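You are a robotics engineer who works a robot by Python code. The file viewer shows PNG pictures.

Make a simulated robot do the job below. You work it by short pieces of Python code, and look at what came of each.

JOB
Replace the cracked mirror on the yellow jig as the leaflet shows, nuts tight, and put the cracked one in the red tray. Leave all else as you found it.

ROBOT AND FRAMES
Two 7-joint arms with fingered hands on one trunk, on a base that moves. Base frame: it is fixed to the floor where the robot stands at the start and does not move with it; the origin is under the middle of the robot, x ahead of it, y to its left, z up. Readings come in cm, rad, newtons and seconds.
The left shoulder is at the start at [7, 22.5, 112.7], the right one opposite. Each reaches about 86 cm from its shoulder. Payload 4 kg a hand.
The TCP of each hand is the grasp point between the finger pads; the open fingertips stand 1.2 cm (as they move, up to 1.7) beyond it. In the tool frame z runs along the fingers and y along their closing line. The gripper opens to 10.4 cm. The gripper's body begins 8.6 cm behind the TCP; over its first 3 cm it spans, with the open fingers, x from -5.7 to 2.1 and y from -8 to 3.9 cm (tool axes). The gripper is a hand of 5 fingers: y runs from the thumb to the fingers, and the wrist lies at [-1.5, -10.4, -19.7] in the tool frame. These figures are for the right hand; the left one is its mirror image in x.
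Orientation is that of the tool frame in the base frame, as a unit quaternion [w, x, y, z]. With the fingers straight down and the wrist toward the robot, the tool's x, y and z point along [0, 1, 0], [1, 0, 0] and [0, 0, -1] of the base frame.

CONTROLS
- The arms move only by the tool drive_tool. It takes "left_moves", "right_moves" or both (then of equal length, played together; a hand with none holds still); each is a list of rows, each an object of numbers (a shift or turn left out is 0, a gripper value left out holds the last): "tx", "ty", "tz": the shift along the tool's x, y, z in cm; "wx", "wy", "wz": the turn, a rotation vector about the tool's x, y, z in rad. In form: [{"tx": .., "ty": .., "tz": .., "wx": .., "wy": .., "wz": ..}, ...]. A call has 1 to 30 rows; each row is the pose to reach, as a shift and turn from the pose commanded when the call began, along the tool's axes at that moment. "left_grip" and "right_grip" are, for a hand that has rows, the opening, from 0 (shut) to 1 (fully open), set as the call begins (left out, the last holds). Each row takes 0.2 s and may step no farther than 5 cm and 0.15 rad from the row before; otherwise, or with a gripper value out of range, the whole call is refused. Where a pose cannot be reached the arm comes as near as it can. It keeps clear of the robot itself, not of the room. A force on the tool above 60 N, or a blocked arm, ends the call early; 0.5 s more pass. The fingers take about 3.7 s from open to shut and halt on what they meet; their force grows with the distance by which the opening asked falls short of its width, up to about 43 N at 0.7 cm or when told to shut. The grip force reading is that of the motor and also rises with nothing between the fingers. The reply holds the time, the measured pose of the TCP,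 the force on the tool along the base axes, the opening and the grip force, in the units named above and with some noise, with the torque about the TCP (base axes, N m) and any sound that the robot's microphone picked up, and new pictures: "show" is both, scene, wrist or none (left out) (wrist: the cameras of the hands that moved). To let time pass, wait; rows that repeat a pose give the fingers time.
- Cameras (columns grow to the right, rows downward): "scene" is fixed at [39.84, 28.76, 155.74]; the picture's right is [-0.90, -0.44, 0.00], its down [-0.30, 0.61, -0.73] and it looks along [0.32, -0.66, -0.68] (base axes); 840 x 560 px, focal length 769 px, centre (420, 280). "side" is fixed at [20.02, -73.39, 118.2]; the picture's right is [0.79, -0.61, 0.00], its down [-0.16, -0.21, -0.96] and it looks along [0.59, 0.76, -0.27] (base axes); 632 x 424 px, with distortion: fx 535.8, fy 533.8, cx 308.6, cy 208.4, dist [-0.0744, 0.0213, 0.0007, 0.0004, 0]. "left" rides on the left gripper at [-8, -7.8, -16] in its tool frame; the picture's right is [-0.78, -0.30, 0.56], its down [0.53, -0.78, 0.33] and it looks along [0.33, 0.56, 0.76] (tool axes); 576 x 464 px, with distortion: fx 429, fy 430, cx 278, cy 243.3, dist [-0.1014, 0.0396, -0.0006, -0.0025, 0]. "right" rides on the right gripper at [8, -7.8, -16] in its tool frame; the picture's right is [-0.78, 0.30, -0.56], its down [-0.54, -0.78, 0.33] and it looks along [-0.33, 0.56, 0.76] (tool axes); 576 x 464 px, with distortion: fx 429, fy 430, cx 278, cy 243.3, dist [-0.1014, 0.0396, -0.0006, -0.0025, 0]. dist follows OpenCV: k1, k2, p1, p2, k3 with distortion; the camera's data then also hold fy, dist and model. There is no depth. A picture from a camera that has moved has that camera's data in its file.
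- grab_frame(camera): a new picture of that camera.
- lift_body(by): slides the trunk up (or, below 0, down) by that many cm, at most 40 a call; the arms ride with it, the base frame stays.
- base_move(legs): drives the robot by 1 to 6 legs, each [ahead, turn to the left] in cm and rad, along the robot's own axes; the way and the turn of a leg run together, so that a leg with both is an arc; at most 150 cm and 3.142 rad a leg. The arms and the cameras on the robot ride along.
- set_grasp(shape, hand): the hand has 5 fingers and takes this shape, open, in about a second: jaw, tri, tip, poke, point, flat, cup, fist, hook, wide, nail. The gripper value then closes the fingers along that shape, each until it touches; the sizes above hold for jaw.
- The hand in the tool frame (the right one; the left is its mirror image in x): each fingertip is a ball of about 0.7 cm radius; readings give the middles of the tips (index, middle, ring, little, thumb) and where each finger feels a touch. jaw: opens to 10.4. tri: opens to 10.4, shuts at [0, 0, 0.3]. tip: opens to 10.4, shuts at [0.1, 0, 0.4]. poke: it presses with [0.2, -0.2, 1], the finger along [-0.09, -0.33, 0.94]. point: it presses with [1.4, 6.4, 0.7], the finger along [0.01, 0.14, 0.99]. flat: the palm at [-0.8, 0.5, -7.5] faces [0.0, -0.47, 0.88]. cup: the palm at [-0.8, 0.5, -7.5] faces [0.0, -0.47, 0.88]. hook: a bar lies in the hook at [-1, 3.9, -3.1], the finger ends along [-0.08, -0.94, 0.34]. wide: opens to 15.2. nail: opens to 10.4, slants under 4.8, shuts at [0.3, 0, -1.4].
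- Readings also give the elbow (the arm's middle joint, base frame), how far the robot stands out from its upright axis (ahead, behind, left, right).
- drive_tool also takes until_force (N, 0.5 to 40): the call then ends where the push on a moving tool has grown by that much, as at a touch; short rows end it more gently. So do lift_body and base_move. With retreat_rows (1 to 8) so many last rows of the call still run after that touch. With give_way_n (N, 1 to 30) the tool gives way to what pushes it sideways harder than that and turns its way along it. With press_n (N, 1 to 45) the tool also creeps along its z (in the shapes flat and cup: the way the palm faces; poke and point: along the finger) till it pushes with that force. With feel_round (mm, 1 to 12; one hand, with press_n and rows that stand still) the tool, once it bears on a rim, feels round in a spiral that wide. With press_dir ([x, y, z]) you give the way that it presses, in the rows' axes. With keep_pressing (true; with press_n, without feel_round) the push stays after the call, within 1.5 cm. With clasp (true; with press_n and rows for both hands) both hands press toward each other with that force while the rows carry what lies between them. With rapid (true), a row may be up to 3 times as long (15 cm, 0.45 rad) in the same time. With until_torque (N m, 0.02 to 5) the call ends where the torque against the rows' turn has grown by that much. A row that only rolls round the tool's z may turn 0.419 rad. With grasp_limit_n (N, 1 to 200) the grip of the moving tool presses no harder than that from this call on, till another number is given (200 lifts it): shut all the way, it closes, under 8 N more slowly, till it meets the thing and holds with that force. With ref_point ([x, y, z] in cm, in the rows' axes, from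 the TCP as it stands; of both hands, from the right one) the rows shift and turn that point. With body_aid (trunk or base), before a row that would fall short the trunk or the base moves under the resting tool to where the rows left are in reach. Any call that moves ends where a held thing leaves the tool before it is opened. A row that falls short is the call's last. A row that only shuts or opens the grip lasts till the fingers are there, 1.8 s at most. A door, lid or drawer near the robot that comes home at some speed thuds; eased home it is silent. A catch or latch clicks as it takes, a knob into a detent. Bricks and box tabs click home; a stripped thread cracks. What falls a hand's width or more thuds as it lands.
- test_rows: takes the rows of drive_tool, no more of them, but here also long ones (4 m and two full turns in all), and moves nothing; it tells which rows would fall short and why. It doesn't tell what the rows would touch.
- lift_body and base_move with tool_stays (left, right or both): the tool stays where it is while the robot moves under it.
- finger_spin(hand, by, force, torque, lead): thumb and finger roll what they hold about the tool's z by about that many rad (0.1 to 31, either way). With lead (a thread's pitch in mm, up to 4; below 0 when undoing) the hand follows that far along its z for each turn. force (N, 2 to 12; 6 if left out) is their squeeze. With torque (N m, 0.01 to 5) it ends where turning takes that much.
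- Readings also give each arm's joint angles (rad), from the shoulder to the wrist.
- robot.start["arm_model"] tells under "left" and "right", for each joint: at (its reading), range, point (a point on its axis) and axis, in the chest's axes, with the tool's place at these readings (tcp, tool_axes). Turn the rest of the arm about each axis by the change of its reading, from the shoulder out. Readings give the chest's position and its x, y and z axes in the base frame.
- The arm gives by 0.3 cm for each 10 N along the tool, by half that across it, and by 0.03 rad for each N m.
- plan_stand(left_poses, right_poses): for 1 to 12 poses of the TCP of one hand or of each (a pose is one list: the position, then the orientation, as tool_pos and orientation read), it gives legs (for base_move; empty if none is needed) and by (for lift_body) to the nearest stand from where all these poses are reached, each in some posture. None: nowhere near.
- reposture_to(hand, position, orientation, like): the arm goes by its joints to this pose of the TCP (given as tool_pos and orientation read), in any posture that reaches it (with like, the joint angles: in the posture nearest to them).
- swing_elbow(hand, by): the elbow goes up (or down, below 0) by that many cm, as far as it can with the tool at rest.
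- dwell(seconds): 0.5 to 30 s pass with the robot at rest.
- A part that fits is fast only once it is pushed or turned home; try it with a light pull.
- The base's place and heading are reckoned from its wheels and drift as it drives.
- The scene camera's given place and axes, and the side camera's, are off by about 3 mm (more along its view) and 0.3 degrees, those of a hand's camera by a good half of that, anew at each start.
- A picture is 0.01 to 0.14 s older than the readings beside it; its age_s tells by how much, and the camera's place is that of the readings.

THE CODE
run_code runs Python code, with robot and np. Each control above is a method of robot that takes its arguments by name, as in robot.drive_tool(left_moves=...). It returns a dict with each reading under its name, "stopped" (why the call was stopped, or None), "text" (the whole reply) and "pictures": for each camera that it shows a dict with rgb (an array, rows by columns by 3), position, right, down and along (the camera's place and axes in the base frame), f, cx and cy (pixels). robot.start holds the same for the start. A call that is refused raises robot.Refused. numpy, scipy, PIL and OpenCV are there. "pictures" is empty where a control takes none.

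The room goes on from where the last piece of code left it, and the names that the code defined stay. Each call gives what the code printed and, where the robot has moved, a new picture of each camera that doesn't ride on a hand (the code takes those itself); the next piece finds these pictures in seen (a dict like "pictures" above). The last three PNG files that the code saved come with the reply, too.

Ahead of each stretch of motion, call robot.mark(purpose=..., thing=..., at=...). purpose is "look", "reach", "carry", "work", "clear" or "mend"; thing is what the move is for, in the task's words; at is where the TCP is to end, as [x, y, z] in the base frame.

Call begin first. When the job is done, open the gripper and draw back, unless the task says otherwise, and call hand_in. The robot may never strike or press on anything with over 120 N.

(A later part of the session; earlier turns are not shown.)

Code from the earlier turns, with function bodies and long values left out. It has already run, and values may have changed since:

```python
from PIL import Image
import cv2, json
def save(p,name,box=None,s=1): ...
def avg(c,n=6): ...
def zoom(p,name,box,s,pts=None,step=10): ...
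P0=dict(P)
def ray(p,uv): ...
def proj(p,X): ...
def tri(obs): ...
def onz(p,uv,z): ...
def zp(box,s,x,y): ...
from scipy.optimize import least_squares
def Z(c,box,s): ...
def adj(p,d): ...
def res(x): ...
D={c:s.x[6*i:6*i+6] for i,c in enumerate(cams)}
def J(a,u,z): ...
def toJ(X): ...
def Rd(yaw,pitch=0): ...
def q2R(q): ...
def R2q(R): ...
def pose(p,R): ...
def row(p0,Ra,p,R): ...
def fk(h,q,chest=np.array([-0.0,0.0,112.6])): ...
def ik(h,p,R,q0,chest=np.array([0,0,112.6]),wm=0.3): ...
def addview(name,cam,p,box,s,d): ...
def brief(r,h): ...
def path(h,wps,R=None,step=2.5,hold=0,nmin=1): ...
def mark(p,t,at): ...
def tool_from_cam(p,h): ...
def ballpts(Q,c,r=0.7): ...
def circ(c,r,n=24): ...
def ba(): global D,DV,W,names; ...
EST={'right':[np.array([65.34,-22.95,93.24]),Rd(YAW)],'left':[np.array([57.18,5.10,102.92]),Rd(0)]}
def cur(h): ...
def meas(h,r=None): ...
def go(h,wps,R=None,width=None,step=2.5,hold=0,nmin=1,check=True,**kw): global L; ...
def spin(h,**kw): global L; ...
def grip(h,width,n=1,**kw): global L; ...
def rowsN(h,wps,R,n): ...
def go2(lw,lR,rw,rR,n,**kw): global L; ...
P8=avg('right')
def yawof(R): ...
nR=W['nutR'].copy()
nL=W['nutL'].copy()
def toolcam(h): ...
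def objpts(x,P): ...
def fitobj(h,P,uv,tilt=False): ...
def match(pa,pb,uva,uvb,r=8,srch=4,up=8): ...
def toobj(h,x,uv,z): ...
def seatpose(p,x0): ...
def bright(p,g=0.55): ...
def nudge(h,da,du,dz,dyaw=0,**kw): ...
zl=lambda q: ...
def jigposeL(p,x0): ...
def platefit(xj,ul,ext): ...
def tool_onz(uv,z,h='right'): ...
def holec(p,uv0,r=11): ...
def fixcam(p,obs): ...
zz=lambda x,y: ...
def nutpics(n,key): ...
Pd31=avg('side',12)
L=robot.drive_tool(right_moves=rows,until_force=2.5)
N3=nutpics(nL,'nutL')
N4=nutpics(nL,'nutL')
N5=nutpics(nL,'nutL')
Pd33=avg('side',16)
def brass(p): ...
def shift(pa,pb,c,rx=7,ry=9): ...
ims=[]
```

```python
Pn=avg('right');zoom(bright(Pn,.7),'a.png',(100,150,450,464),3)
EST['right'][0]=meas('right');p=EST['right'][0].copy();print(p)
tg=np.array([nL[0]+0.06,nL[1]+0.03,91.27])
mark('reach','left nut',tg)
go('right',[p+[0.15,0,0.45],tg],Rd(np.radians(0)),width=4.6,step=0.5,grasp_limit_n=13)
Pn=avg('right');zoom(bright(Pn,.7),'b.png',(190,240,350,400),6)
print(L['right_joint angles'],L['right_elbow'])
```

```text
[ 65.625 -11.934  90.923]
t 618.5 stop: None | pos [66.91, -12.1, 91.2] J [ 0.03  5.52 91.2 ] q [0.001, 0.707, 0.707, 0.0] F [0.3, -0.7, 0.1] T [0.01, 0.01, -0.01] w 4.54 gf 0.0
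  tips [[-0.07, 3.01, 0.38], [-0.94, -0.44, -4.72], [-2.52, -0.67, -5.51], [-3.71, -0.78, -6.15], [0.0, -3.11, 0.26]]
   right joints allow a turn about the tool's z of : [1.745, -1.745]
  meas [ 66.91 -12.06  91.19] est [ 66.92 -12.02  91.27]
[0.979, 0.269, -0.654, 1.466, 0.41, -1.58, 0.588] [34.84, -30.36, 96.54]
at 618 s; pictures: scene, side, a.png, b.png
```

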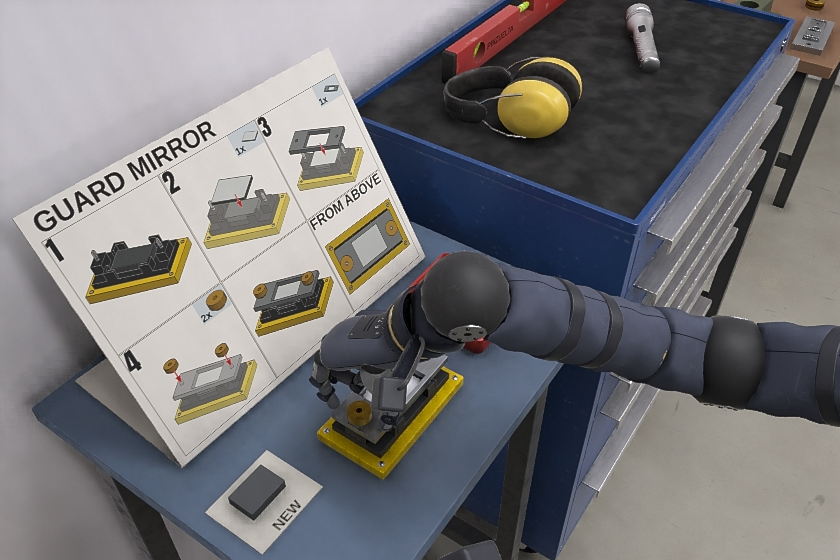

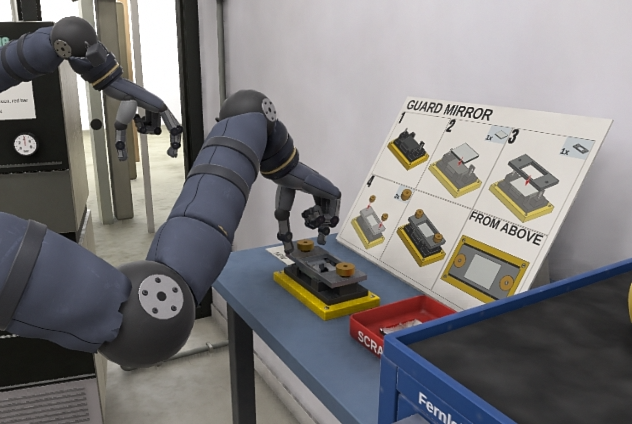

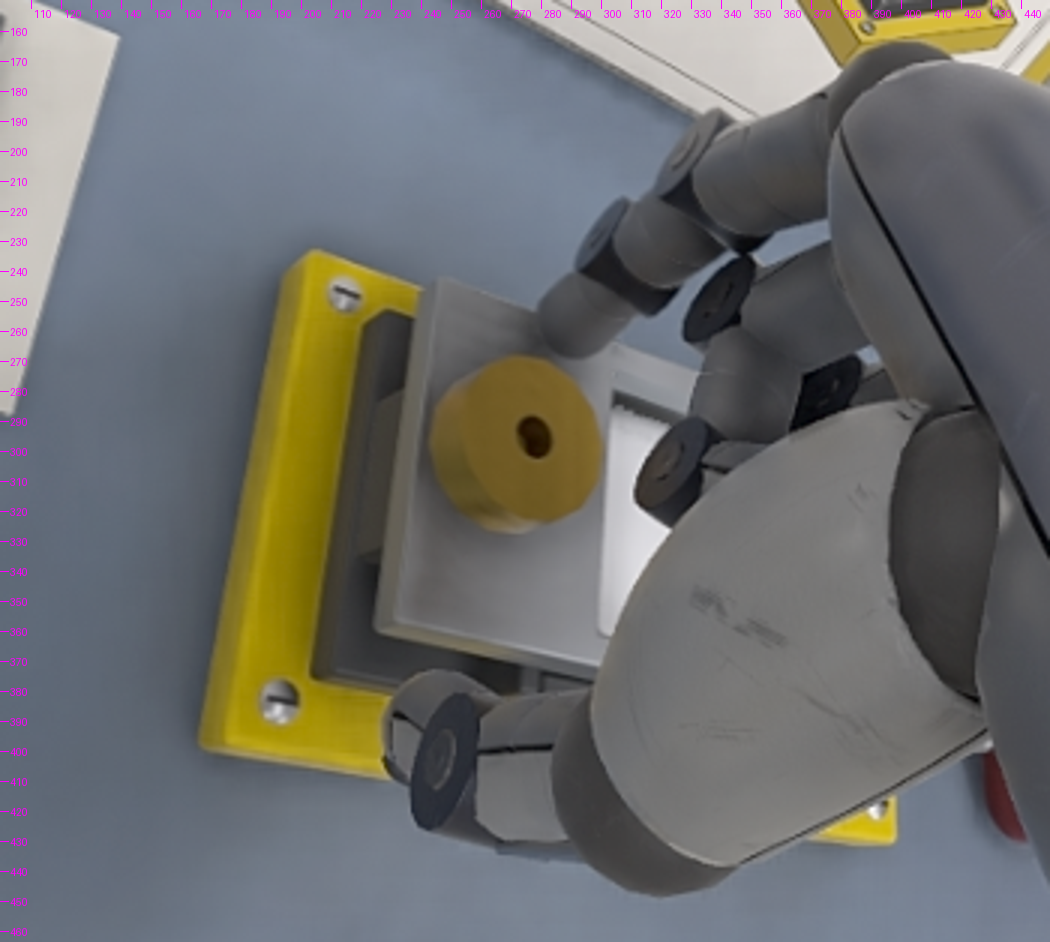

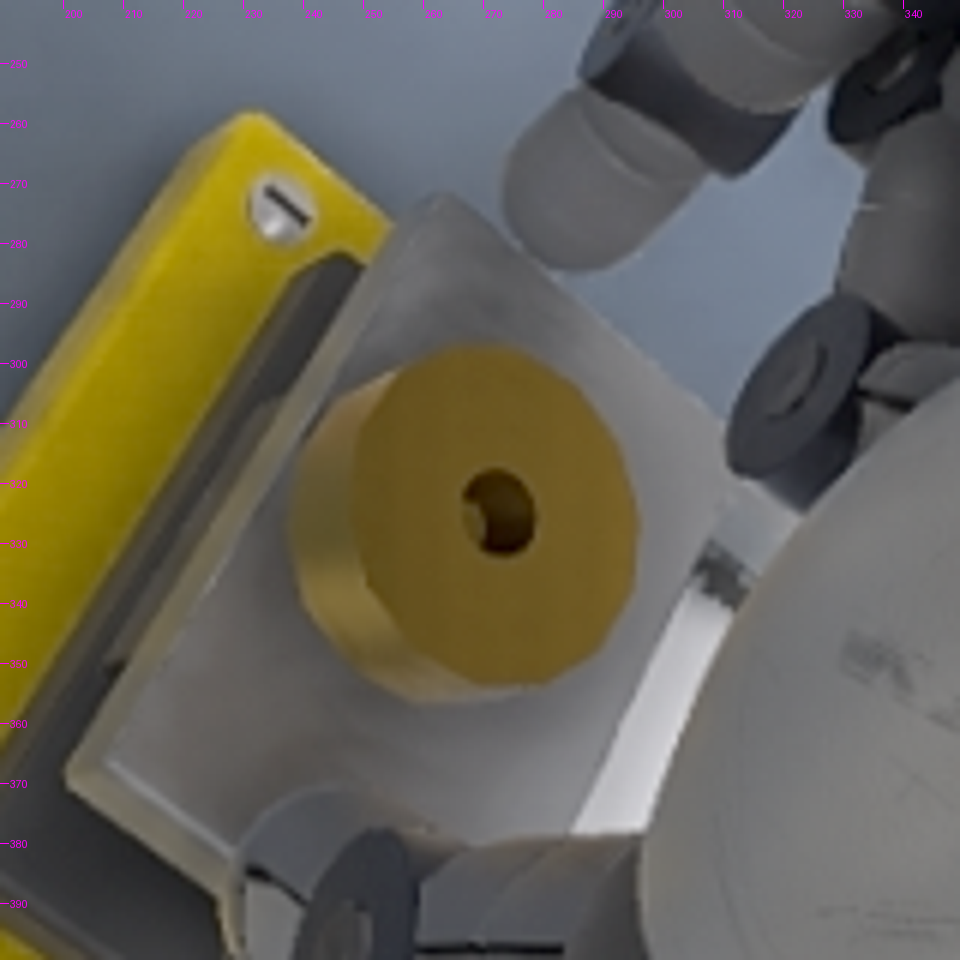

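```python
mark('work','left nut',EST['right'][0])
PnL0=Pn
grip('right',1.0,grasp_limit_n=13)
Pa=avg('right');zoom(bright(Pa,.7),'a.png',(190,240,350,400),6)
rows=[dict(wz=0.03*i) for i in range(1,16)]
print(robot.test_rows(right_moves=rows)['text'][:80])
L=robot.drive_tool(right_moves=rows,until_torque=0.2);brief(L,'right')
R=q2R(L['right_orientation']);EST['right']=[meas('right'),R];print(yawof(R),EST['right'][0])
Pb=avg('right');zoom(bright(Pb,.7),'b.png',(190,240,350,400),6)
```

```text
t 619.8 stop: None | pos [66.97, -11.92, 91.2] J [ 0.06  5.7  91.2 ] q [0.0, 0.707, 0.707, 0.001] F [2.6, 1.6, 0.6] T [0.01, 0.0, 0.02] w 2.13 gf 11.2
  tips [[-0.02, 1.59, 0.44], [-0.68, -0.31, -5.26], [-2.51, -0.75, -6.0], [-3.61, -0.8, -6.6], [0.08, -1.97, 0.35]]
   left_mean force : [0.08, 0.18, 0.02]
   right_mean force : [0.71, 0.17, 0.04]
   right_touch : [[-0.11, 1.21, 0.38], None, None, None, [-0.08, -1.43, 0.3]]
   right joints allow a turn about the tool's z of : [1.745, -1.745]
every row is in reach
right fingertips at the last pose, as now bent (base frame
t 623.1 stop: None | pos [66.97, -11.93, 91.19] J [ 0.06  5.69 91.19] q [0.001, 0.846, 0.534, 0.002] F [1.1, 1.2, -0.2] T [0.0, 0.02, 0.1] w 1.88 gf 13.3
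  tips [[0.07, 1.54, 0.39], [-0.76, -0.22, -5.89], [-2.5, -0.38, -6.72], [-3.73, -0.59, -7.06], [-0.2, -1.77, 0.28]]
   right_touch : [[0.02, 1.04, 0.42], None, None, None, [-0.1, -1.31, 0.28]]
   right joints allow a turn about the tool's z of : [1.222, -2.269]
-25.479547125292417 [ 66.952 -11.936  91.22 ]
at 623 s; pictures: scene, side, a.png, b.png
```

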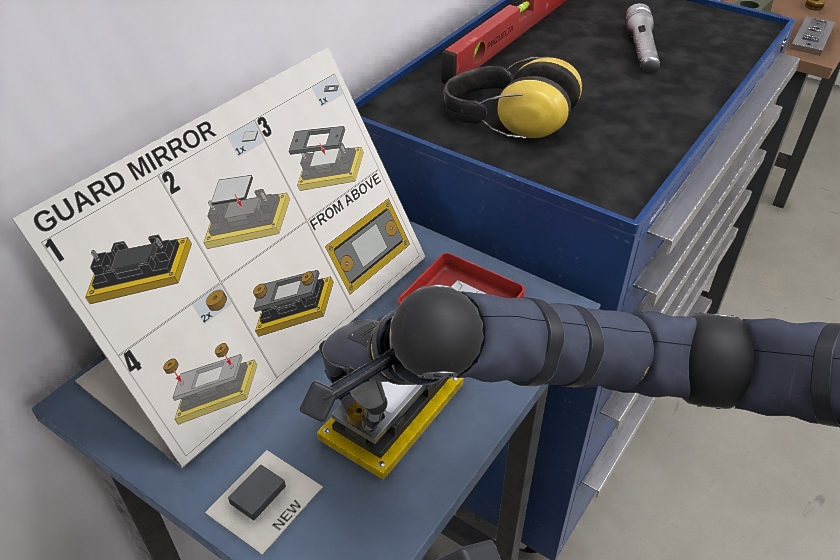

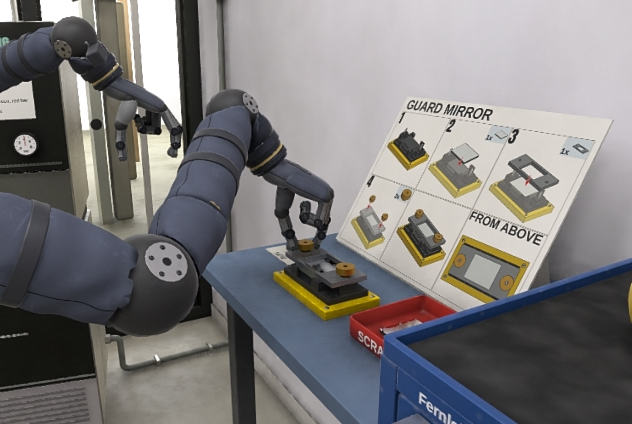

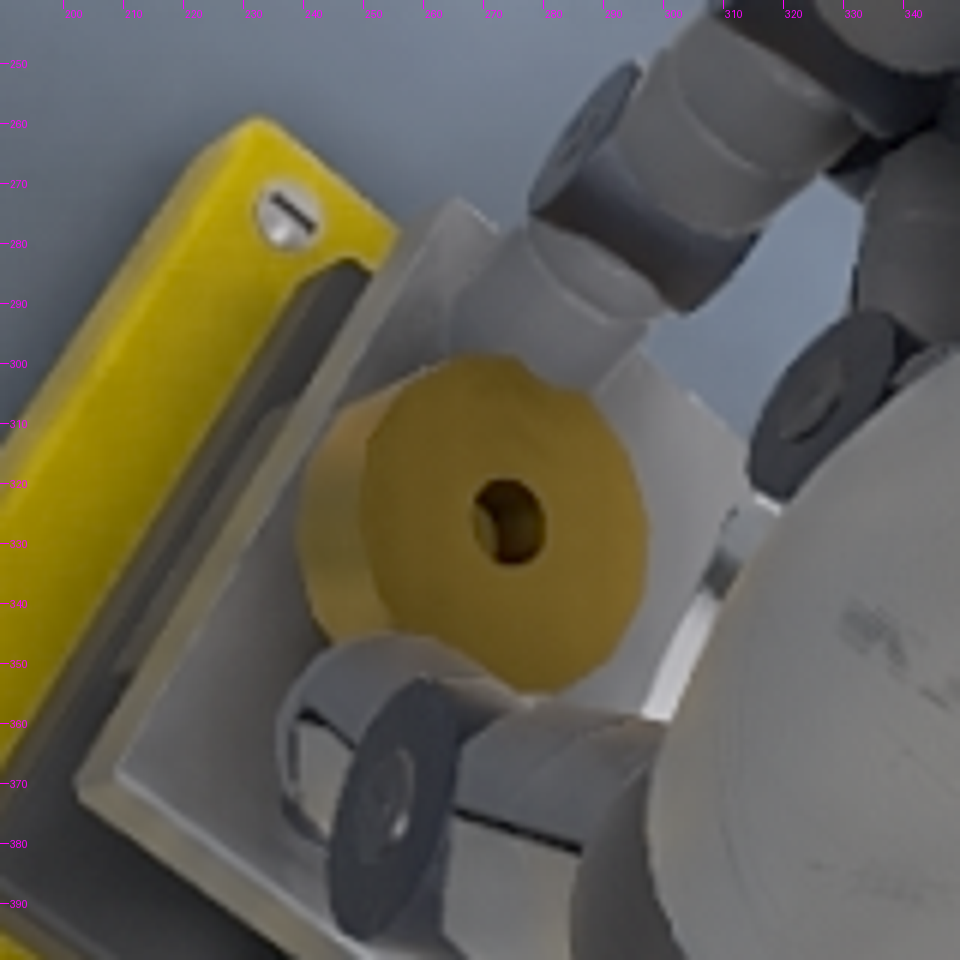

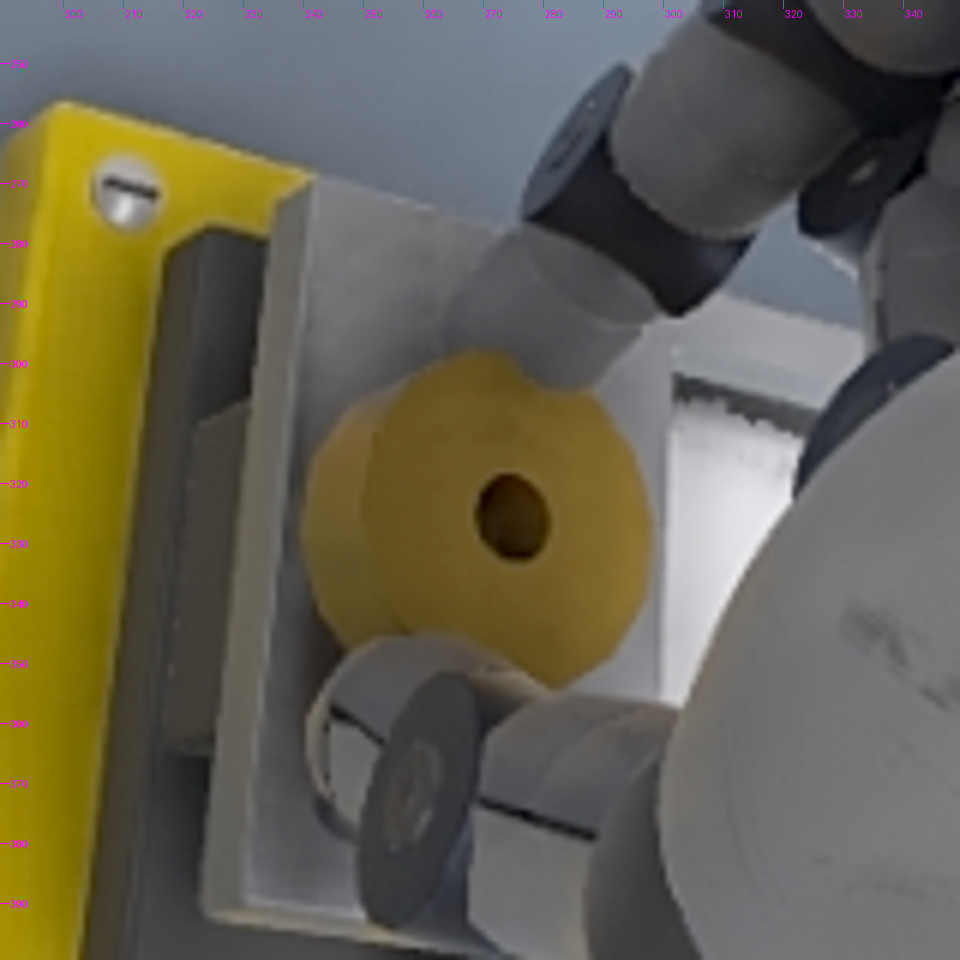

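```python
from scipy.ndimage import map_coordinates as mc, gaussian_filter1d as gf1
def outline(p,uv0,ztop):
    Q=adj(p,D['right']);c=onz(Q,uv0,ztop)
    ang=np.radians(np.arange(0,360,1.5));rs=np.arange(1.1,1.45,0.005)
    img=p['rgb'].astype(float);out=[]
    for a in ang:
        uv=proj(Q,c+np.outer(rs,[np.cos(a),np.sin(a),0]))
        prof=np.array([mc(img[...,k],[uv[:,1],uv[:,0]],order=1) for k in range(3)])
        g=np.linalg.norm(gf1(prof,6,axis=1,order=1),axis=0);i=np.argmax(g[8:-8])+8
        w=g[max(0,i-10):i+11]**2;out.append(((rs[max(0,i-10):i+11]*w).sum()/w.sum(),g[i]))
    return ang,np.array(out)
def phase(p,uv0,ztop,Ns=(12,14,16,18,20)):
    ang,o=outline(p,uv0,ztop);r=o[:,0];d=r-gf1(r,8,mode='wrap');w=(o[:,1]>0.8)&(np.abs(d)<0.03)
    res={}
    for N in Ns:
        z=(d*w*np.exp(1j*N*ang)).sum()/w.sum();res[N]=(round(2*abs(z),4),round(np.degrees(np.angle(z))/N%(360/N),1))
    return res,int(w.sum())
z6=lambda x,y:zp((190,240),6,x,y)
for nm,p,uv in [('start P8',P8,z6(510,494)),('N3',N3[0],z6(508,515)),('N4',N4[0],z6(491,509)),('N5',N5[0],z6(532,335)),('PnL0',PnL0,z6(498,512)),('Pa',Pa,z6(509,522)),('Pb',Pb,z6(513,517))]:
    print(nm,phase(p,uv,91.3+(0.38 if nm=='N3' else 0)))
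```

```text
start P8 ({12: (np.float64(0.0011), np.float64(28.0)), 14: (np.float64(0.0105), np.float64(17.0)), 16: (np.float64(0.0018), np.float64(22.0)), 18: (np.float64(0.0017), np.float64(5.3)), 20: (np.float64(0.001), np.float64(7.6))}, 219)
N3 ({12: (np.float64(0.0029), np.float64(22.7)), 14: (np.float64(0.0067), np.float64(2.0)), 16: (np.float64(0.0024), np.float64(18.7)), 18: (np.float64(0.0035), np.float64(19.4)), 20: (np.float64(0.0027), np.float64(1.2))}, 177)
N4 ({12: (np.float64(0.002), np.float64(21.3)), 14: (np.float64(0.0095), np.float64(2.4)), 16: (np.float64(0.0022), np.float64(18.7)), 18: (np.float64(0.002), np.float64(18.6)), 20: (np.float64(0.0007), np.float64(0.5))}, 212)
N5 ({12: (np.float64(0.0014), np.float64(13.0)), 14: (np.float64(0.0099), np.float64(12.4)), 16: (np.float64(0.0058), np.float64(10.2)), 18: (np.float64(0.003), np.float64(0.2)), 20: (np.float64(0.0042), np.float64(5.6))}, 169)
PnL0 ({12: (np.float64(0.0005), np.float64(20.0)), 14: (np.float64(0.0105), np.float64(13.9)), 16: (np.float64(0.0003), np.float64(2.2)), 18: (np.float64(0.0004), np.float64(0.9)), 20: (np.float64(0.0027), np.float64(1.9))}, 211)
Pa ({12: (np.float64(0.0037), np.float64(2.8)), 14: (np.float64(0.0072), np.float64(13.9)), 16: (np.float64(0.0028), np.float64(1.9)), 18: (np.float64(0.0018), np.float64(2.9)), 20: (np.float64(0.0024), np.float64(2.8))}, 168)
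Pb ({12: (np.float64(0.0015), np.float64(8.6)), 14: (np.float64(0.007), np.float64(11.4)), 16: (np.float64(0.0025), np.float64(21.6)), 18: (np.float64(0.0026), np.float64(14.4)), 20: (np.float64(0.001), np.float64(12.0))}, 138)
at 623 s; pictures: none, as the robot has not moved
```

```python
rows=[dict(wz=0.025*i) for i in range(0,11)]
print(robot.test_rows(right_moves=rows)['text'][:80])
L=robot.drive_tool(right_moves=rows,until_torque=0.12,grasp_limit_n=22);brief(L,'right')
R=q2R(L['right_orientation']);EST['right']=[meas('right'),R];print(yawof(R),EST['right'][0])
Pc=avg('right');zoom(bright(Pc,.7),'b.png',(190,240,350,400),6)
uv=holec(Pc,(275,325));uv=holec(Pc,uv);print(uv,phase(Pc,uv,91.3,(14,)))
```

```text
every row is in reach
right fingertips at the last pose, as now bent (base frame
t 626.4 stop: stopped in row 9 (right hand): the torque grew by the amount asked; the commanded pose is now the measured one | pos [66.95, -12.26, 91.11] J [ 0.09  5.36 91.11] q [0.003, 0.884, 0.468, 0.002] F [-2.4, -2.1, 0.9] T [-0.01, 0.0, 0.15] w 1.64 gf 22.0
  tips [[0.27, 1.49, 0.38], [-0.78, -0.23, -5.79], [-2.5, -0.38, -6.72], [-3.73, -0.59, -7.06], [0.33, -1.84, 0.26]]
   right_touch : [[0.12, 1.12, 0.38], None, None, None, [0.28, -1.34, 0.32]]
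   right joints allow a turn about the tool's z of : [1.047, -2.443]
   stopped in row 9 (right hand) : the torque grew by the amount asked; the commanded pose is now the measured one
-34.205607456680525 [ 66.912 -12.242  91.148]
[270.608 323.725] ({14: (np.float64(0.0013), np.float64(7.5))}, 124)
at 626 s; pictures: scene, side, b.png
```

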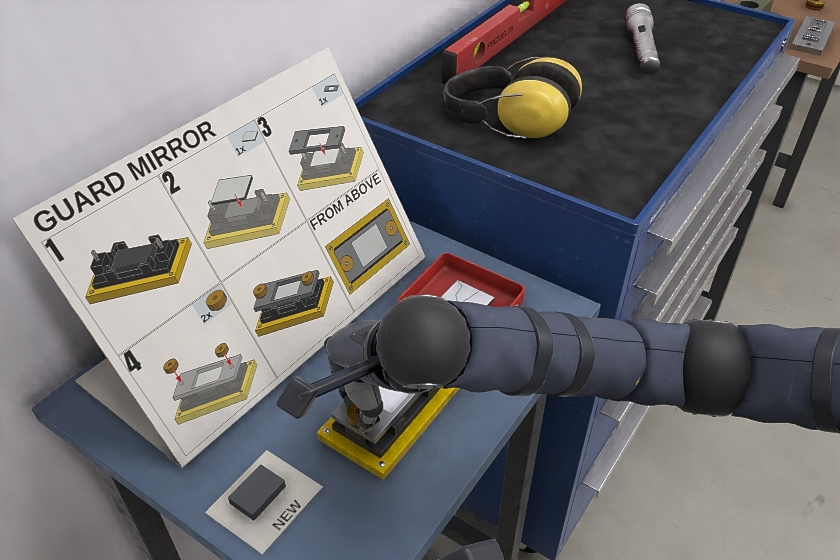

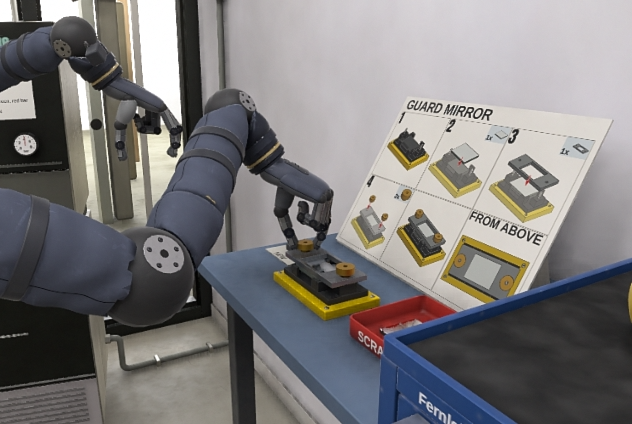

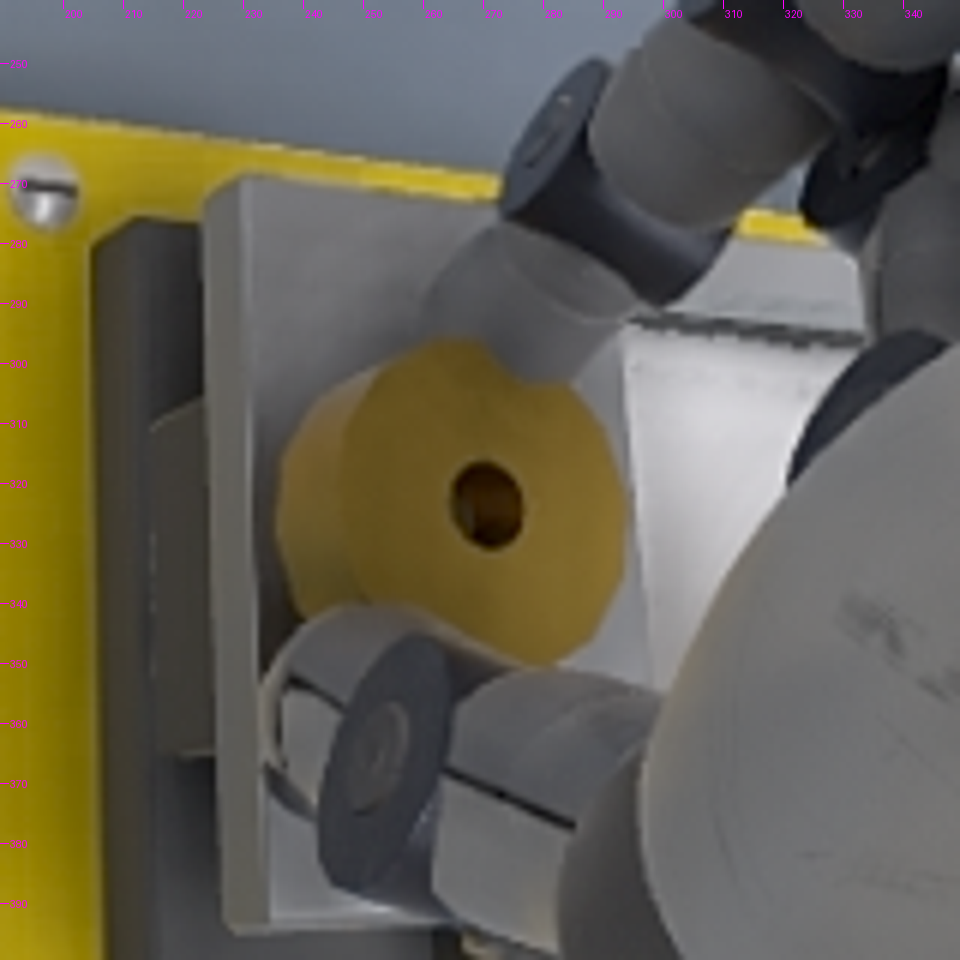

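```python
mark('clear','left nut',EST['right'][0]+[0,0,2.3])
grip('right',4.0)
Pe=avg('right');uv=holec(Pe,(271,324));uv=holec(Pe,uv);print(uv,phase(Pe,uv,91.3,(14,)))
zoom(bright(Pe,.7),'a.png',(190,240,350,400),6)
```

```text
t 627.9 stop: None | pos [66.97, -11.97, 91.11] J [ 0.07  5.65 91.11] q [0.001, 0.886, 0.464, 0.0] F [0.6, -0.6, -0.5] T [0.0, -0.03, 0.0] w 4.01 gf 0.1
  tips [[0.08, 2.66, 0.41], [-0.89, -0.26, -4.8], [-2.51, -0.7, -5.64], [-3.61, -0.93, -6.34], [0.09, -2.82, 0.26]]
   left_mean force : [0.17, 0.09, -0.04]
   right_mean force : [-0.38, -0.67, 0.08]
   right joints allow a turn about the tool's z of : [1.047, -2.443]
[273.    325.146] ({14: (np.float64(0.0086), np.float64(9.1))}, 176)
at 628 s; pictures: scene, side, a.png
```

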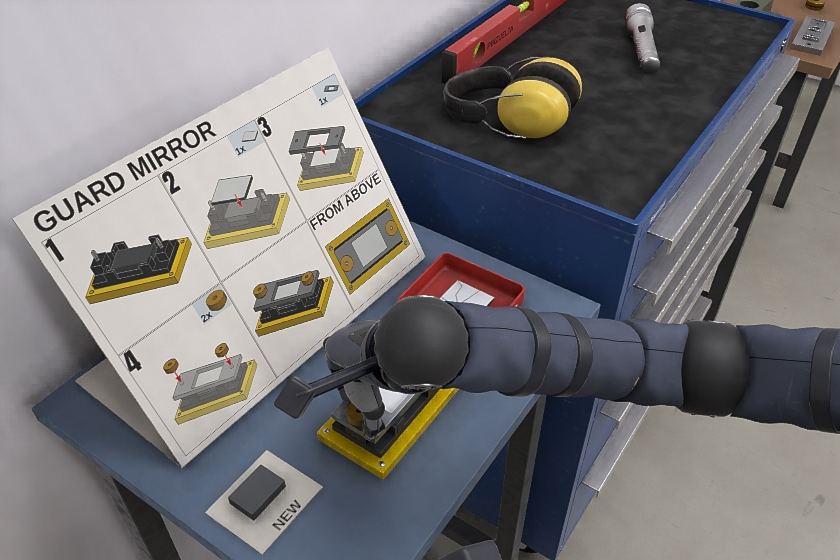

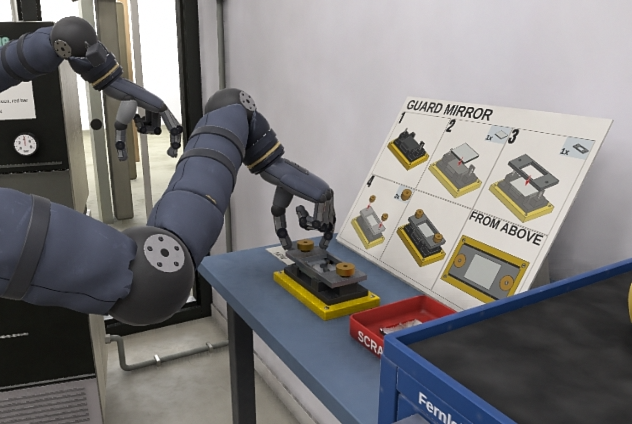

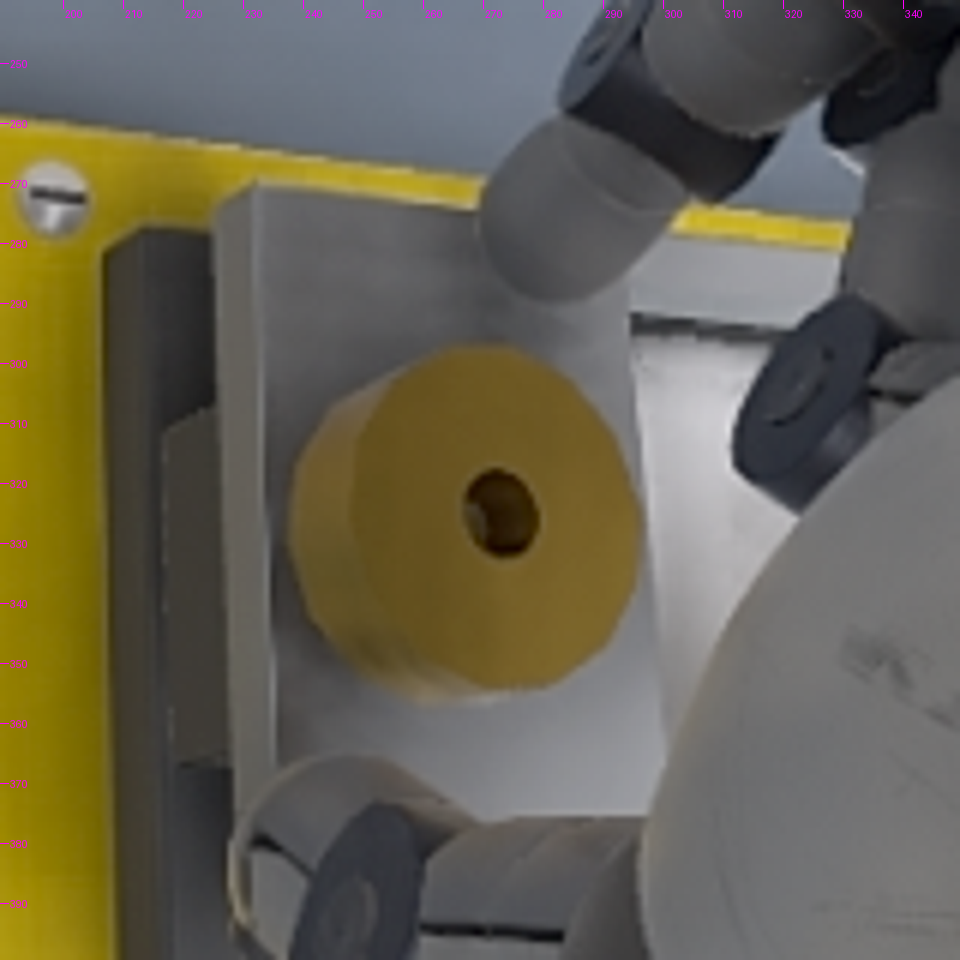

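```python
EST['right']=[meas('right'),q2R(L['right_orientation'])];p=EST['right'][0].copy()
tg=np.array([nR[0]+0.09,nR[1]+0.05,91.3])
mark('reach','right nut',tg)
go('right',[p+[0,0,2.2],J(0,0,94.2),tg+[0,0,2.1],tg+[0,0,1.0],tg],Rd(np.radians(20)),step=1.4)
Pf=avg('right');uv=holec(Pf,(272,325));uv=holec(Pf,uv);print(uv,tool_onz(uv,91.35-meas('right')[2]),phase(Pf,uv,91.35,(14,)))
zoom(bright(Pf,.7),'a.png',(100,150,400,450),3.5)
```

```text
t 631.3 stop: None | pos [65.31, -23.18, 91.04] J [ 0.1  -5.68 91.04] q [0.001, 0.575, 0.818, -0.001] F [0.3, 0.2, 0.1] T [0.0, 0.01, 0.01] w 4.01 gf 0.0
  tips [[0.08, 2.66, 0.41], [-0.94, -0.36, -4.67], [-2.49, -0.64, -5.52], [-3.65, -0.88, -6.19], [0.09, -2.82, 0.26]]
   right joints allow a turn about the tool's z of : [1.396, -1.571]
  meas [ 65.25 -23.22  91.12] est [ 65.28 -23.06  91.3 ]
[270.787 324.029] [-0.125  0.123  0.23 ] ({14: (np.float64(0.0121), np.float64(8.1))}, 209)
at 631 s; pictures: scene, side, a.png
```

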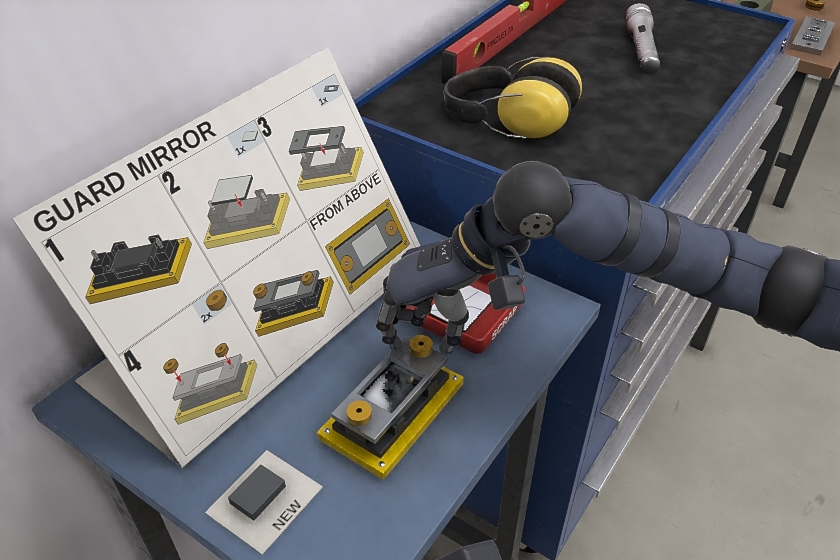

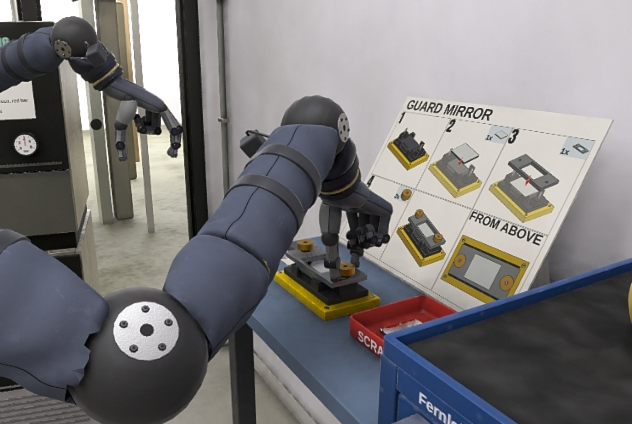

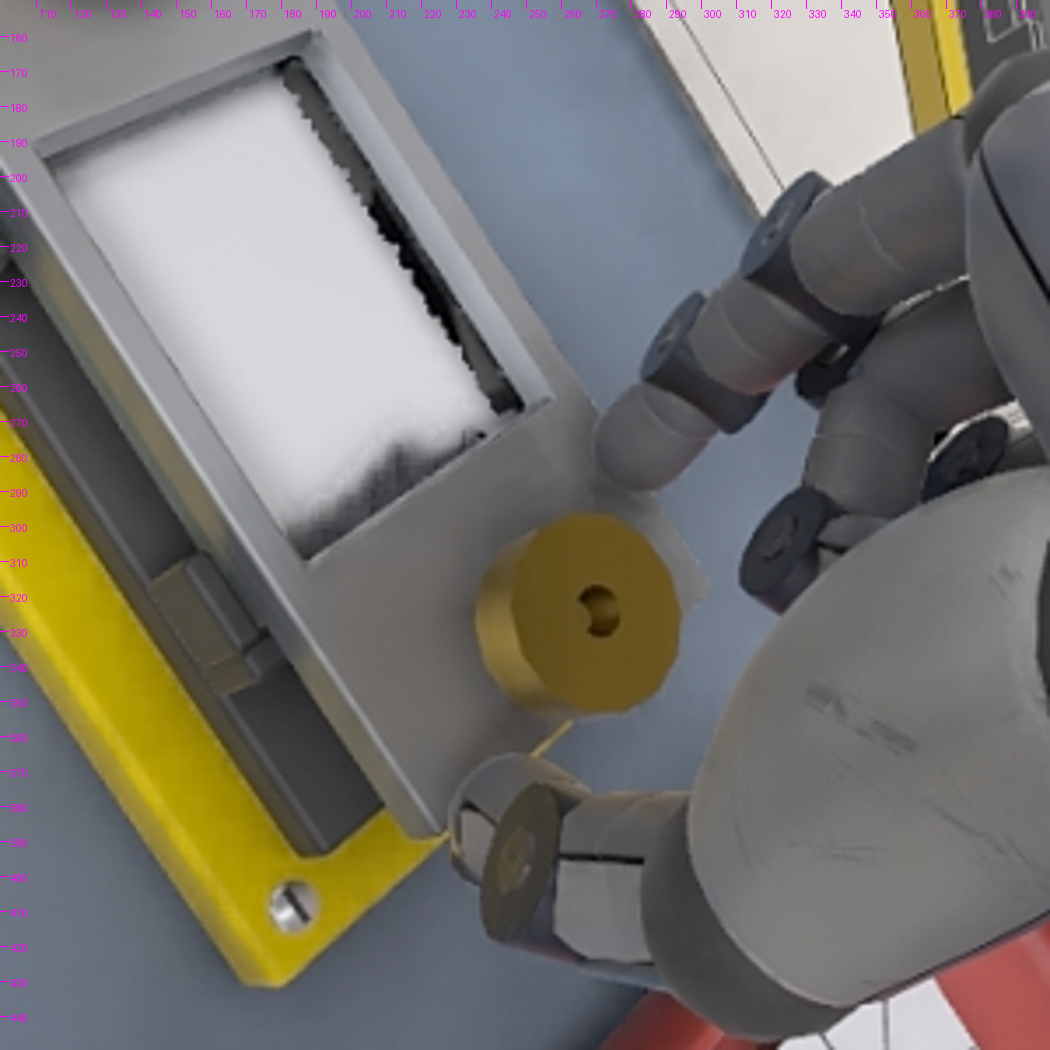

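```python
mark('work','right nut',tg)
nudge('right',0,0.08,0.12,width=1.0,grasp_limit_n=22,hold=4)
assert L['right_touch'][0] is not None and L['right_touch'][4] is not None
rows=[dict(wz=0.03*i) for i in range(1,25)]
print(robot.test_rows(right_moves=rows)['text'][:80])
L=robot.drive_tool(right_moves=rows,until_torque=0.2);brief(L,'right')
R=q2R(L['right_orientation']);EST['right']=[meas('right'),R];print(yawof(R),EST['right'][0])
Pg=avg('right');zoom(bright(Pg,.7),'a.png',(190,240,350,400),6)
uv=holec(Pg,(273,325));uv=holec(Pg,uv);print(uv,phase(Pg,uv,91.35,(14,)))
```

```text
t 632.8 stop: None | pos [65.21, -22.88, 91.28] J [-0.04 -5.4  91.28] q [0.001, 0.57, 0.822, -0.001] F [-2.3, 3.5, 0.4] T [0.02, 0.02, 0.08] w 1.86 gf 22.1
  tips [[0.09, 1.42, 0.38], [-0.9, -0.32, -5.43], [-2.37, -0.69, -6.18], [-3.55, -0.82, -6.83], [-0.25, -1.85, 0.14]]
   left_mean force : [0.21, -0.31, -0.28]
   right_mean force : [-0.42, 0.35, 0.16]
   right_touch : [[-0.02, 1.07, 0.32], None, None, None, [-0.07, -1.22, 0.18]]
   right joints allow a turn about the tool's z of : [1.396, -1.571]
  meas [ 65.23 -22.91  91.32] est [ 65.25 -22.99  91.42]
every row is in reach
right fingertips at the last pose, as now bent (base frame
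t 639.1 stop: stopped in row 18 (right hand): the torque grew by the amount asked; the commanded pose is now the measured one | pos [65.27, -23.13, 91.4] J [ 0.05 -5.64 91.4 ] q [0.0, 0.746, 0.666, 0.003] F [-0.2, -0.4, 0.5] T [0.0, -0.01, 0.28] w 1.86 gf 22.2
  tips [[0.12, 1.52, 0.41], [-0.86, -0.17, -5.82], [-2.47, -0.36, -6.62], [-3.68, -0.49, -7.05], [0.06, -1.82, 0.3]]
   right_touch : [[0.06, 1.16, 0.4], None, None, None, [0.1, -1.28, 0.31]]
   right joints allow a turn about the tool's z of : [2.094, -1.92]
   stopped in row 18 (right hand) : the torque grew by the amount asked; the commanded pose is now the measured one
-6.486018279853443 [ 65.211 -23.097  91.404]
[270.131 326.148] ({14: (np.float64(0.0098), np.float64(17.9))}, 141)
at 639 s; pictures: scene, side, a.png
```

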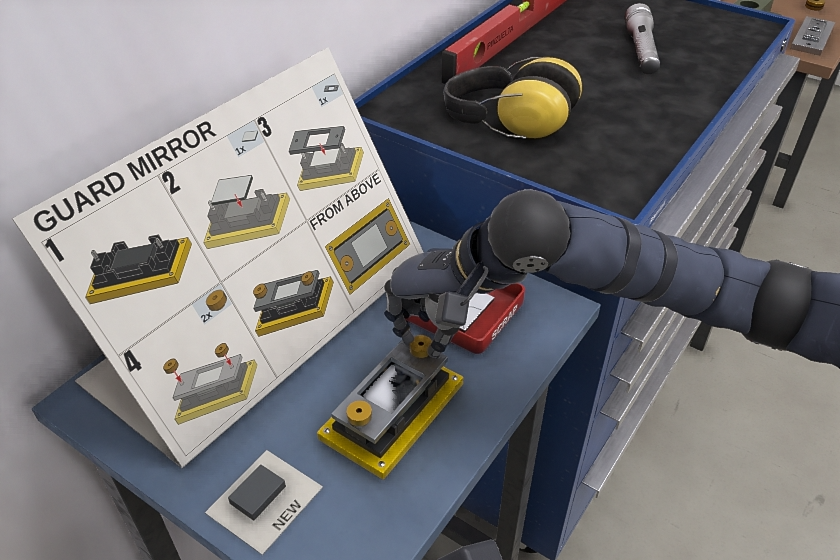

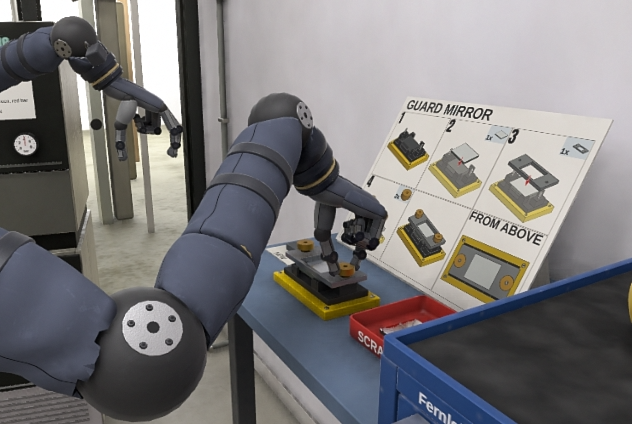

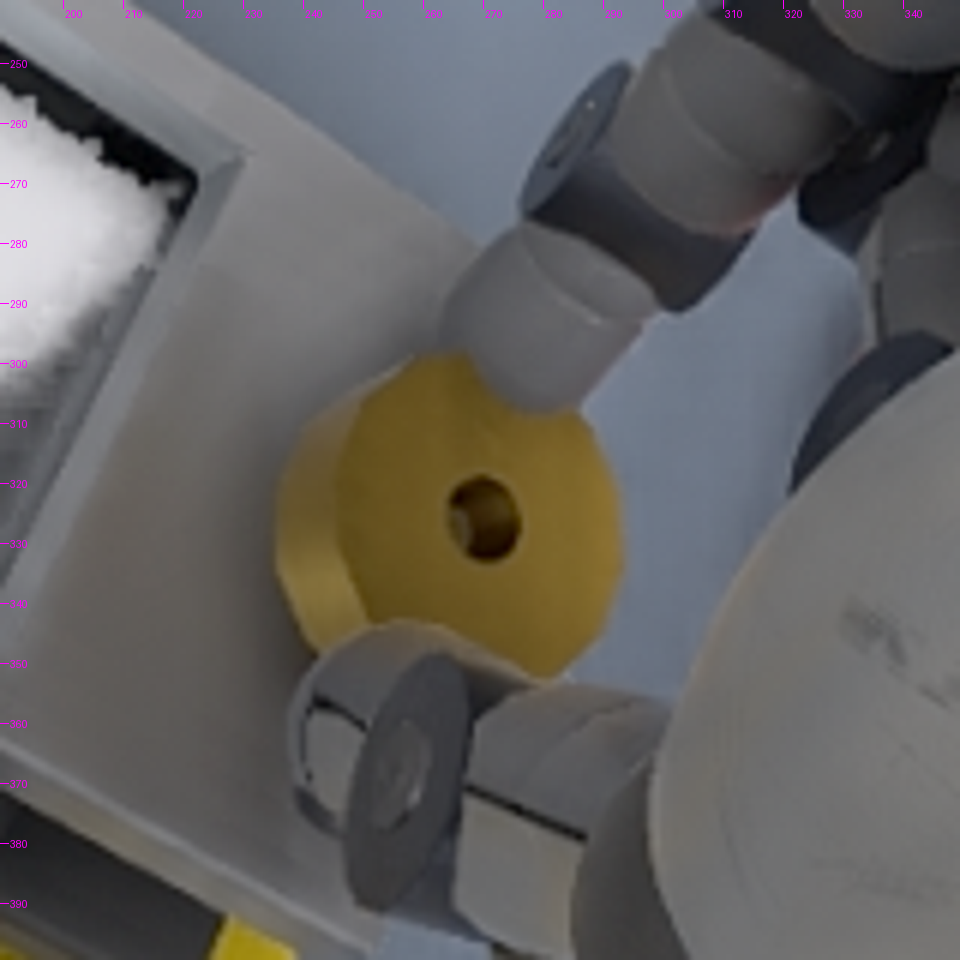

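```python
END=np.array([52,-30,104.])
mark('clear','right nut',END)
grip('right',4.0)
Ph=avg('right');uv=holec(Ph,(271,326));uv=holec(Ph,uv);print(uv,phase(Ph,uv,91.35,(14,)))
p=EST['right'][0].copy()
go('right',[p+[0,0,3],p+[-4,-2,8.5],END],width=10.4,step=2.4)
Pz=avg('scene',12);Pdz=avg('side',12);Prz=avg('right')
zoom(Pz,'a.png',(300,240,540,490),5)
zoom(Prz,'b.png',(0,0,400,380),3)
d=np.abs(Pz['rgb'].astype(int)-P0['scene']['rgb'].astype(int)).sum(2)
Image.fromarray(np.clip(d*2,0,255).astype(np.uint8)).resize((1260,840)).save('c.png')
print('scene R',shift(P0['scene'],Pz,(420,345),13,13),'L',shift(P0['scene'],Pz,(358,411),13,12))
```

```text
t 640.5 stop: None | pos [65.29, -23.13, 91.39] J [ 0.07 -5.63 91.39] q [-0.001, 0.749, 0.663, 0.003] F [-0.2, 0.3, 0.4] T [-0.05, -0.01, 0.0] w 4.11 gf 0.0
  tips [[-0.01, 2.71, 0.46], [-0.86, -0.42, -4.81], [-2.57, -0.78, -5.8], [-3.71, -0.7, -6.3], [0.09, -2.81, 0.3]]
   left_mean force : [-0.09, 0.07, 0.02]
   right_mean force : [-0.03, 0.14, -0.1]
   right joints allow a turn about the tool's z of : [2.094, -1.92]
[270.611 326.448] ({14: (np.float64(0.0114), np.float64(17.0))}, 206)
t 643.3 stop: None | pos [51.91, -29.88, 104.03] J [-12.15 -14.31 104.03] q [0.0, 0.749, 0.662, 0.004] F [0.3, -0.2, 0.8] T [0.0, -0.01, 0.0] w 9.13 gf 0.2
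  tips [[0.04, 5.81, 0.21], [-0.86, -0.42, -4.81], [-2.51, -0.74, -5.6], [-3.63, -0.79, -6.07], [-0.03, -6.07, 0.09]]
   right joints allow a turn about the tool's z of : [2.443, -3.491]
  meas [ 51.93 -29.82 104.05] est [ 52. -30. 104.]
scene R [ 0.023 -0.012  1.    -0.003] L [-0.013  0.039  0.998 -0.001]
at 647 s; pictures: scene, side, a.png, b.png, c.png
```

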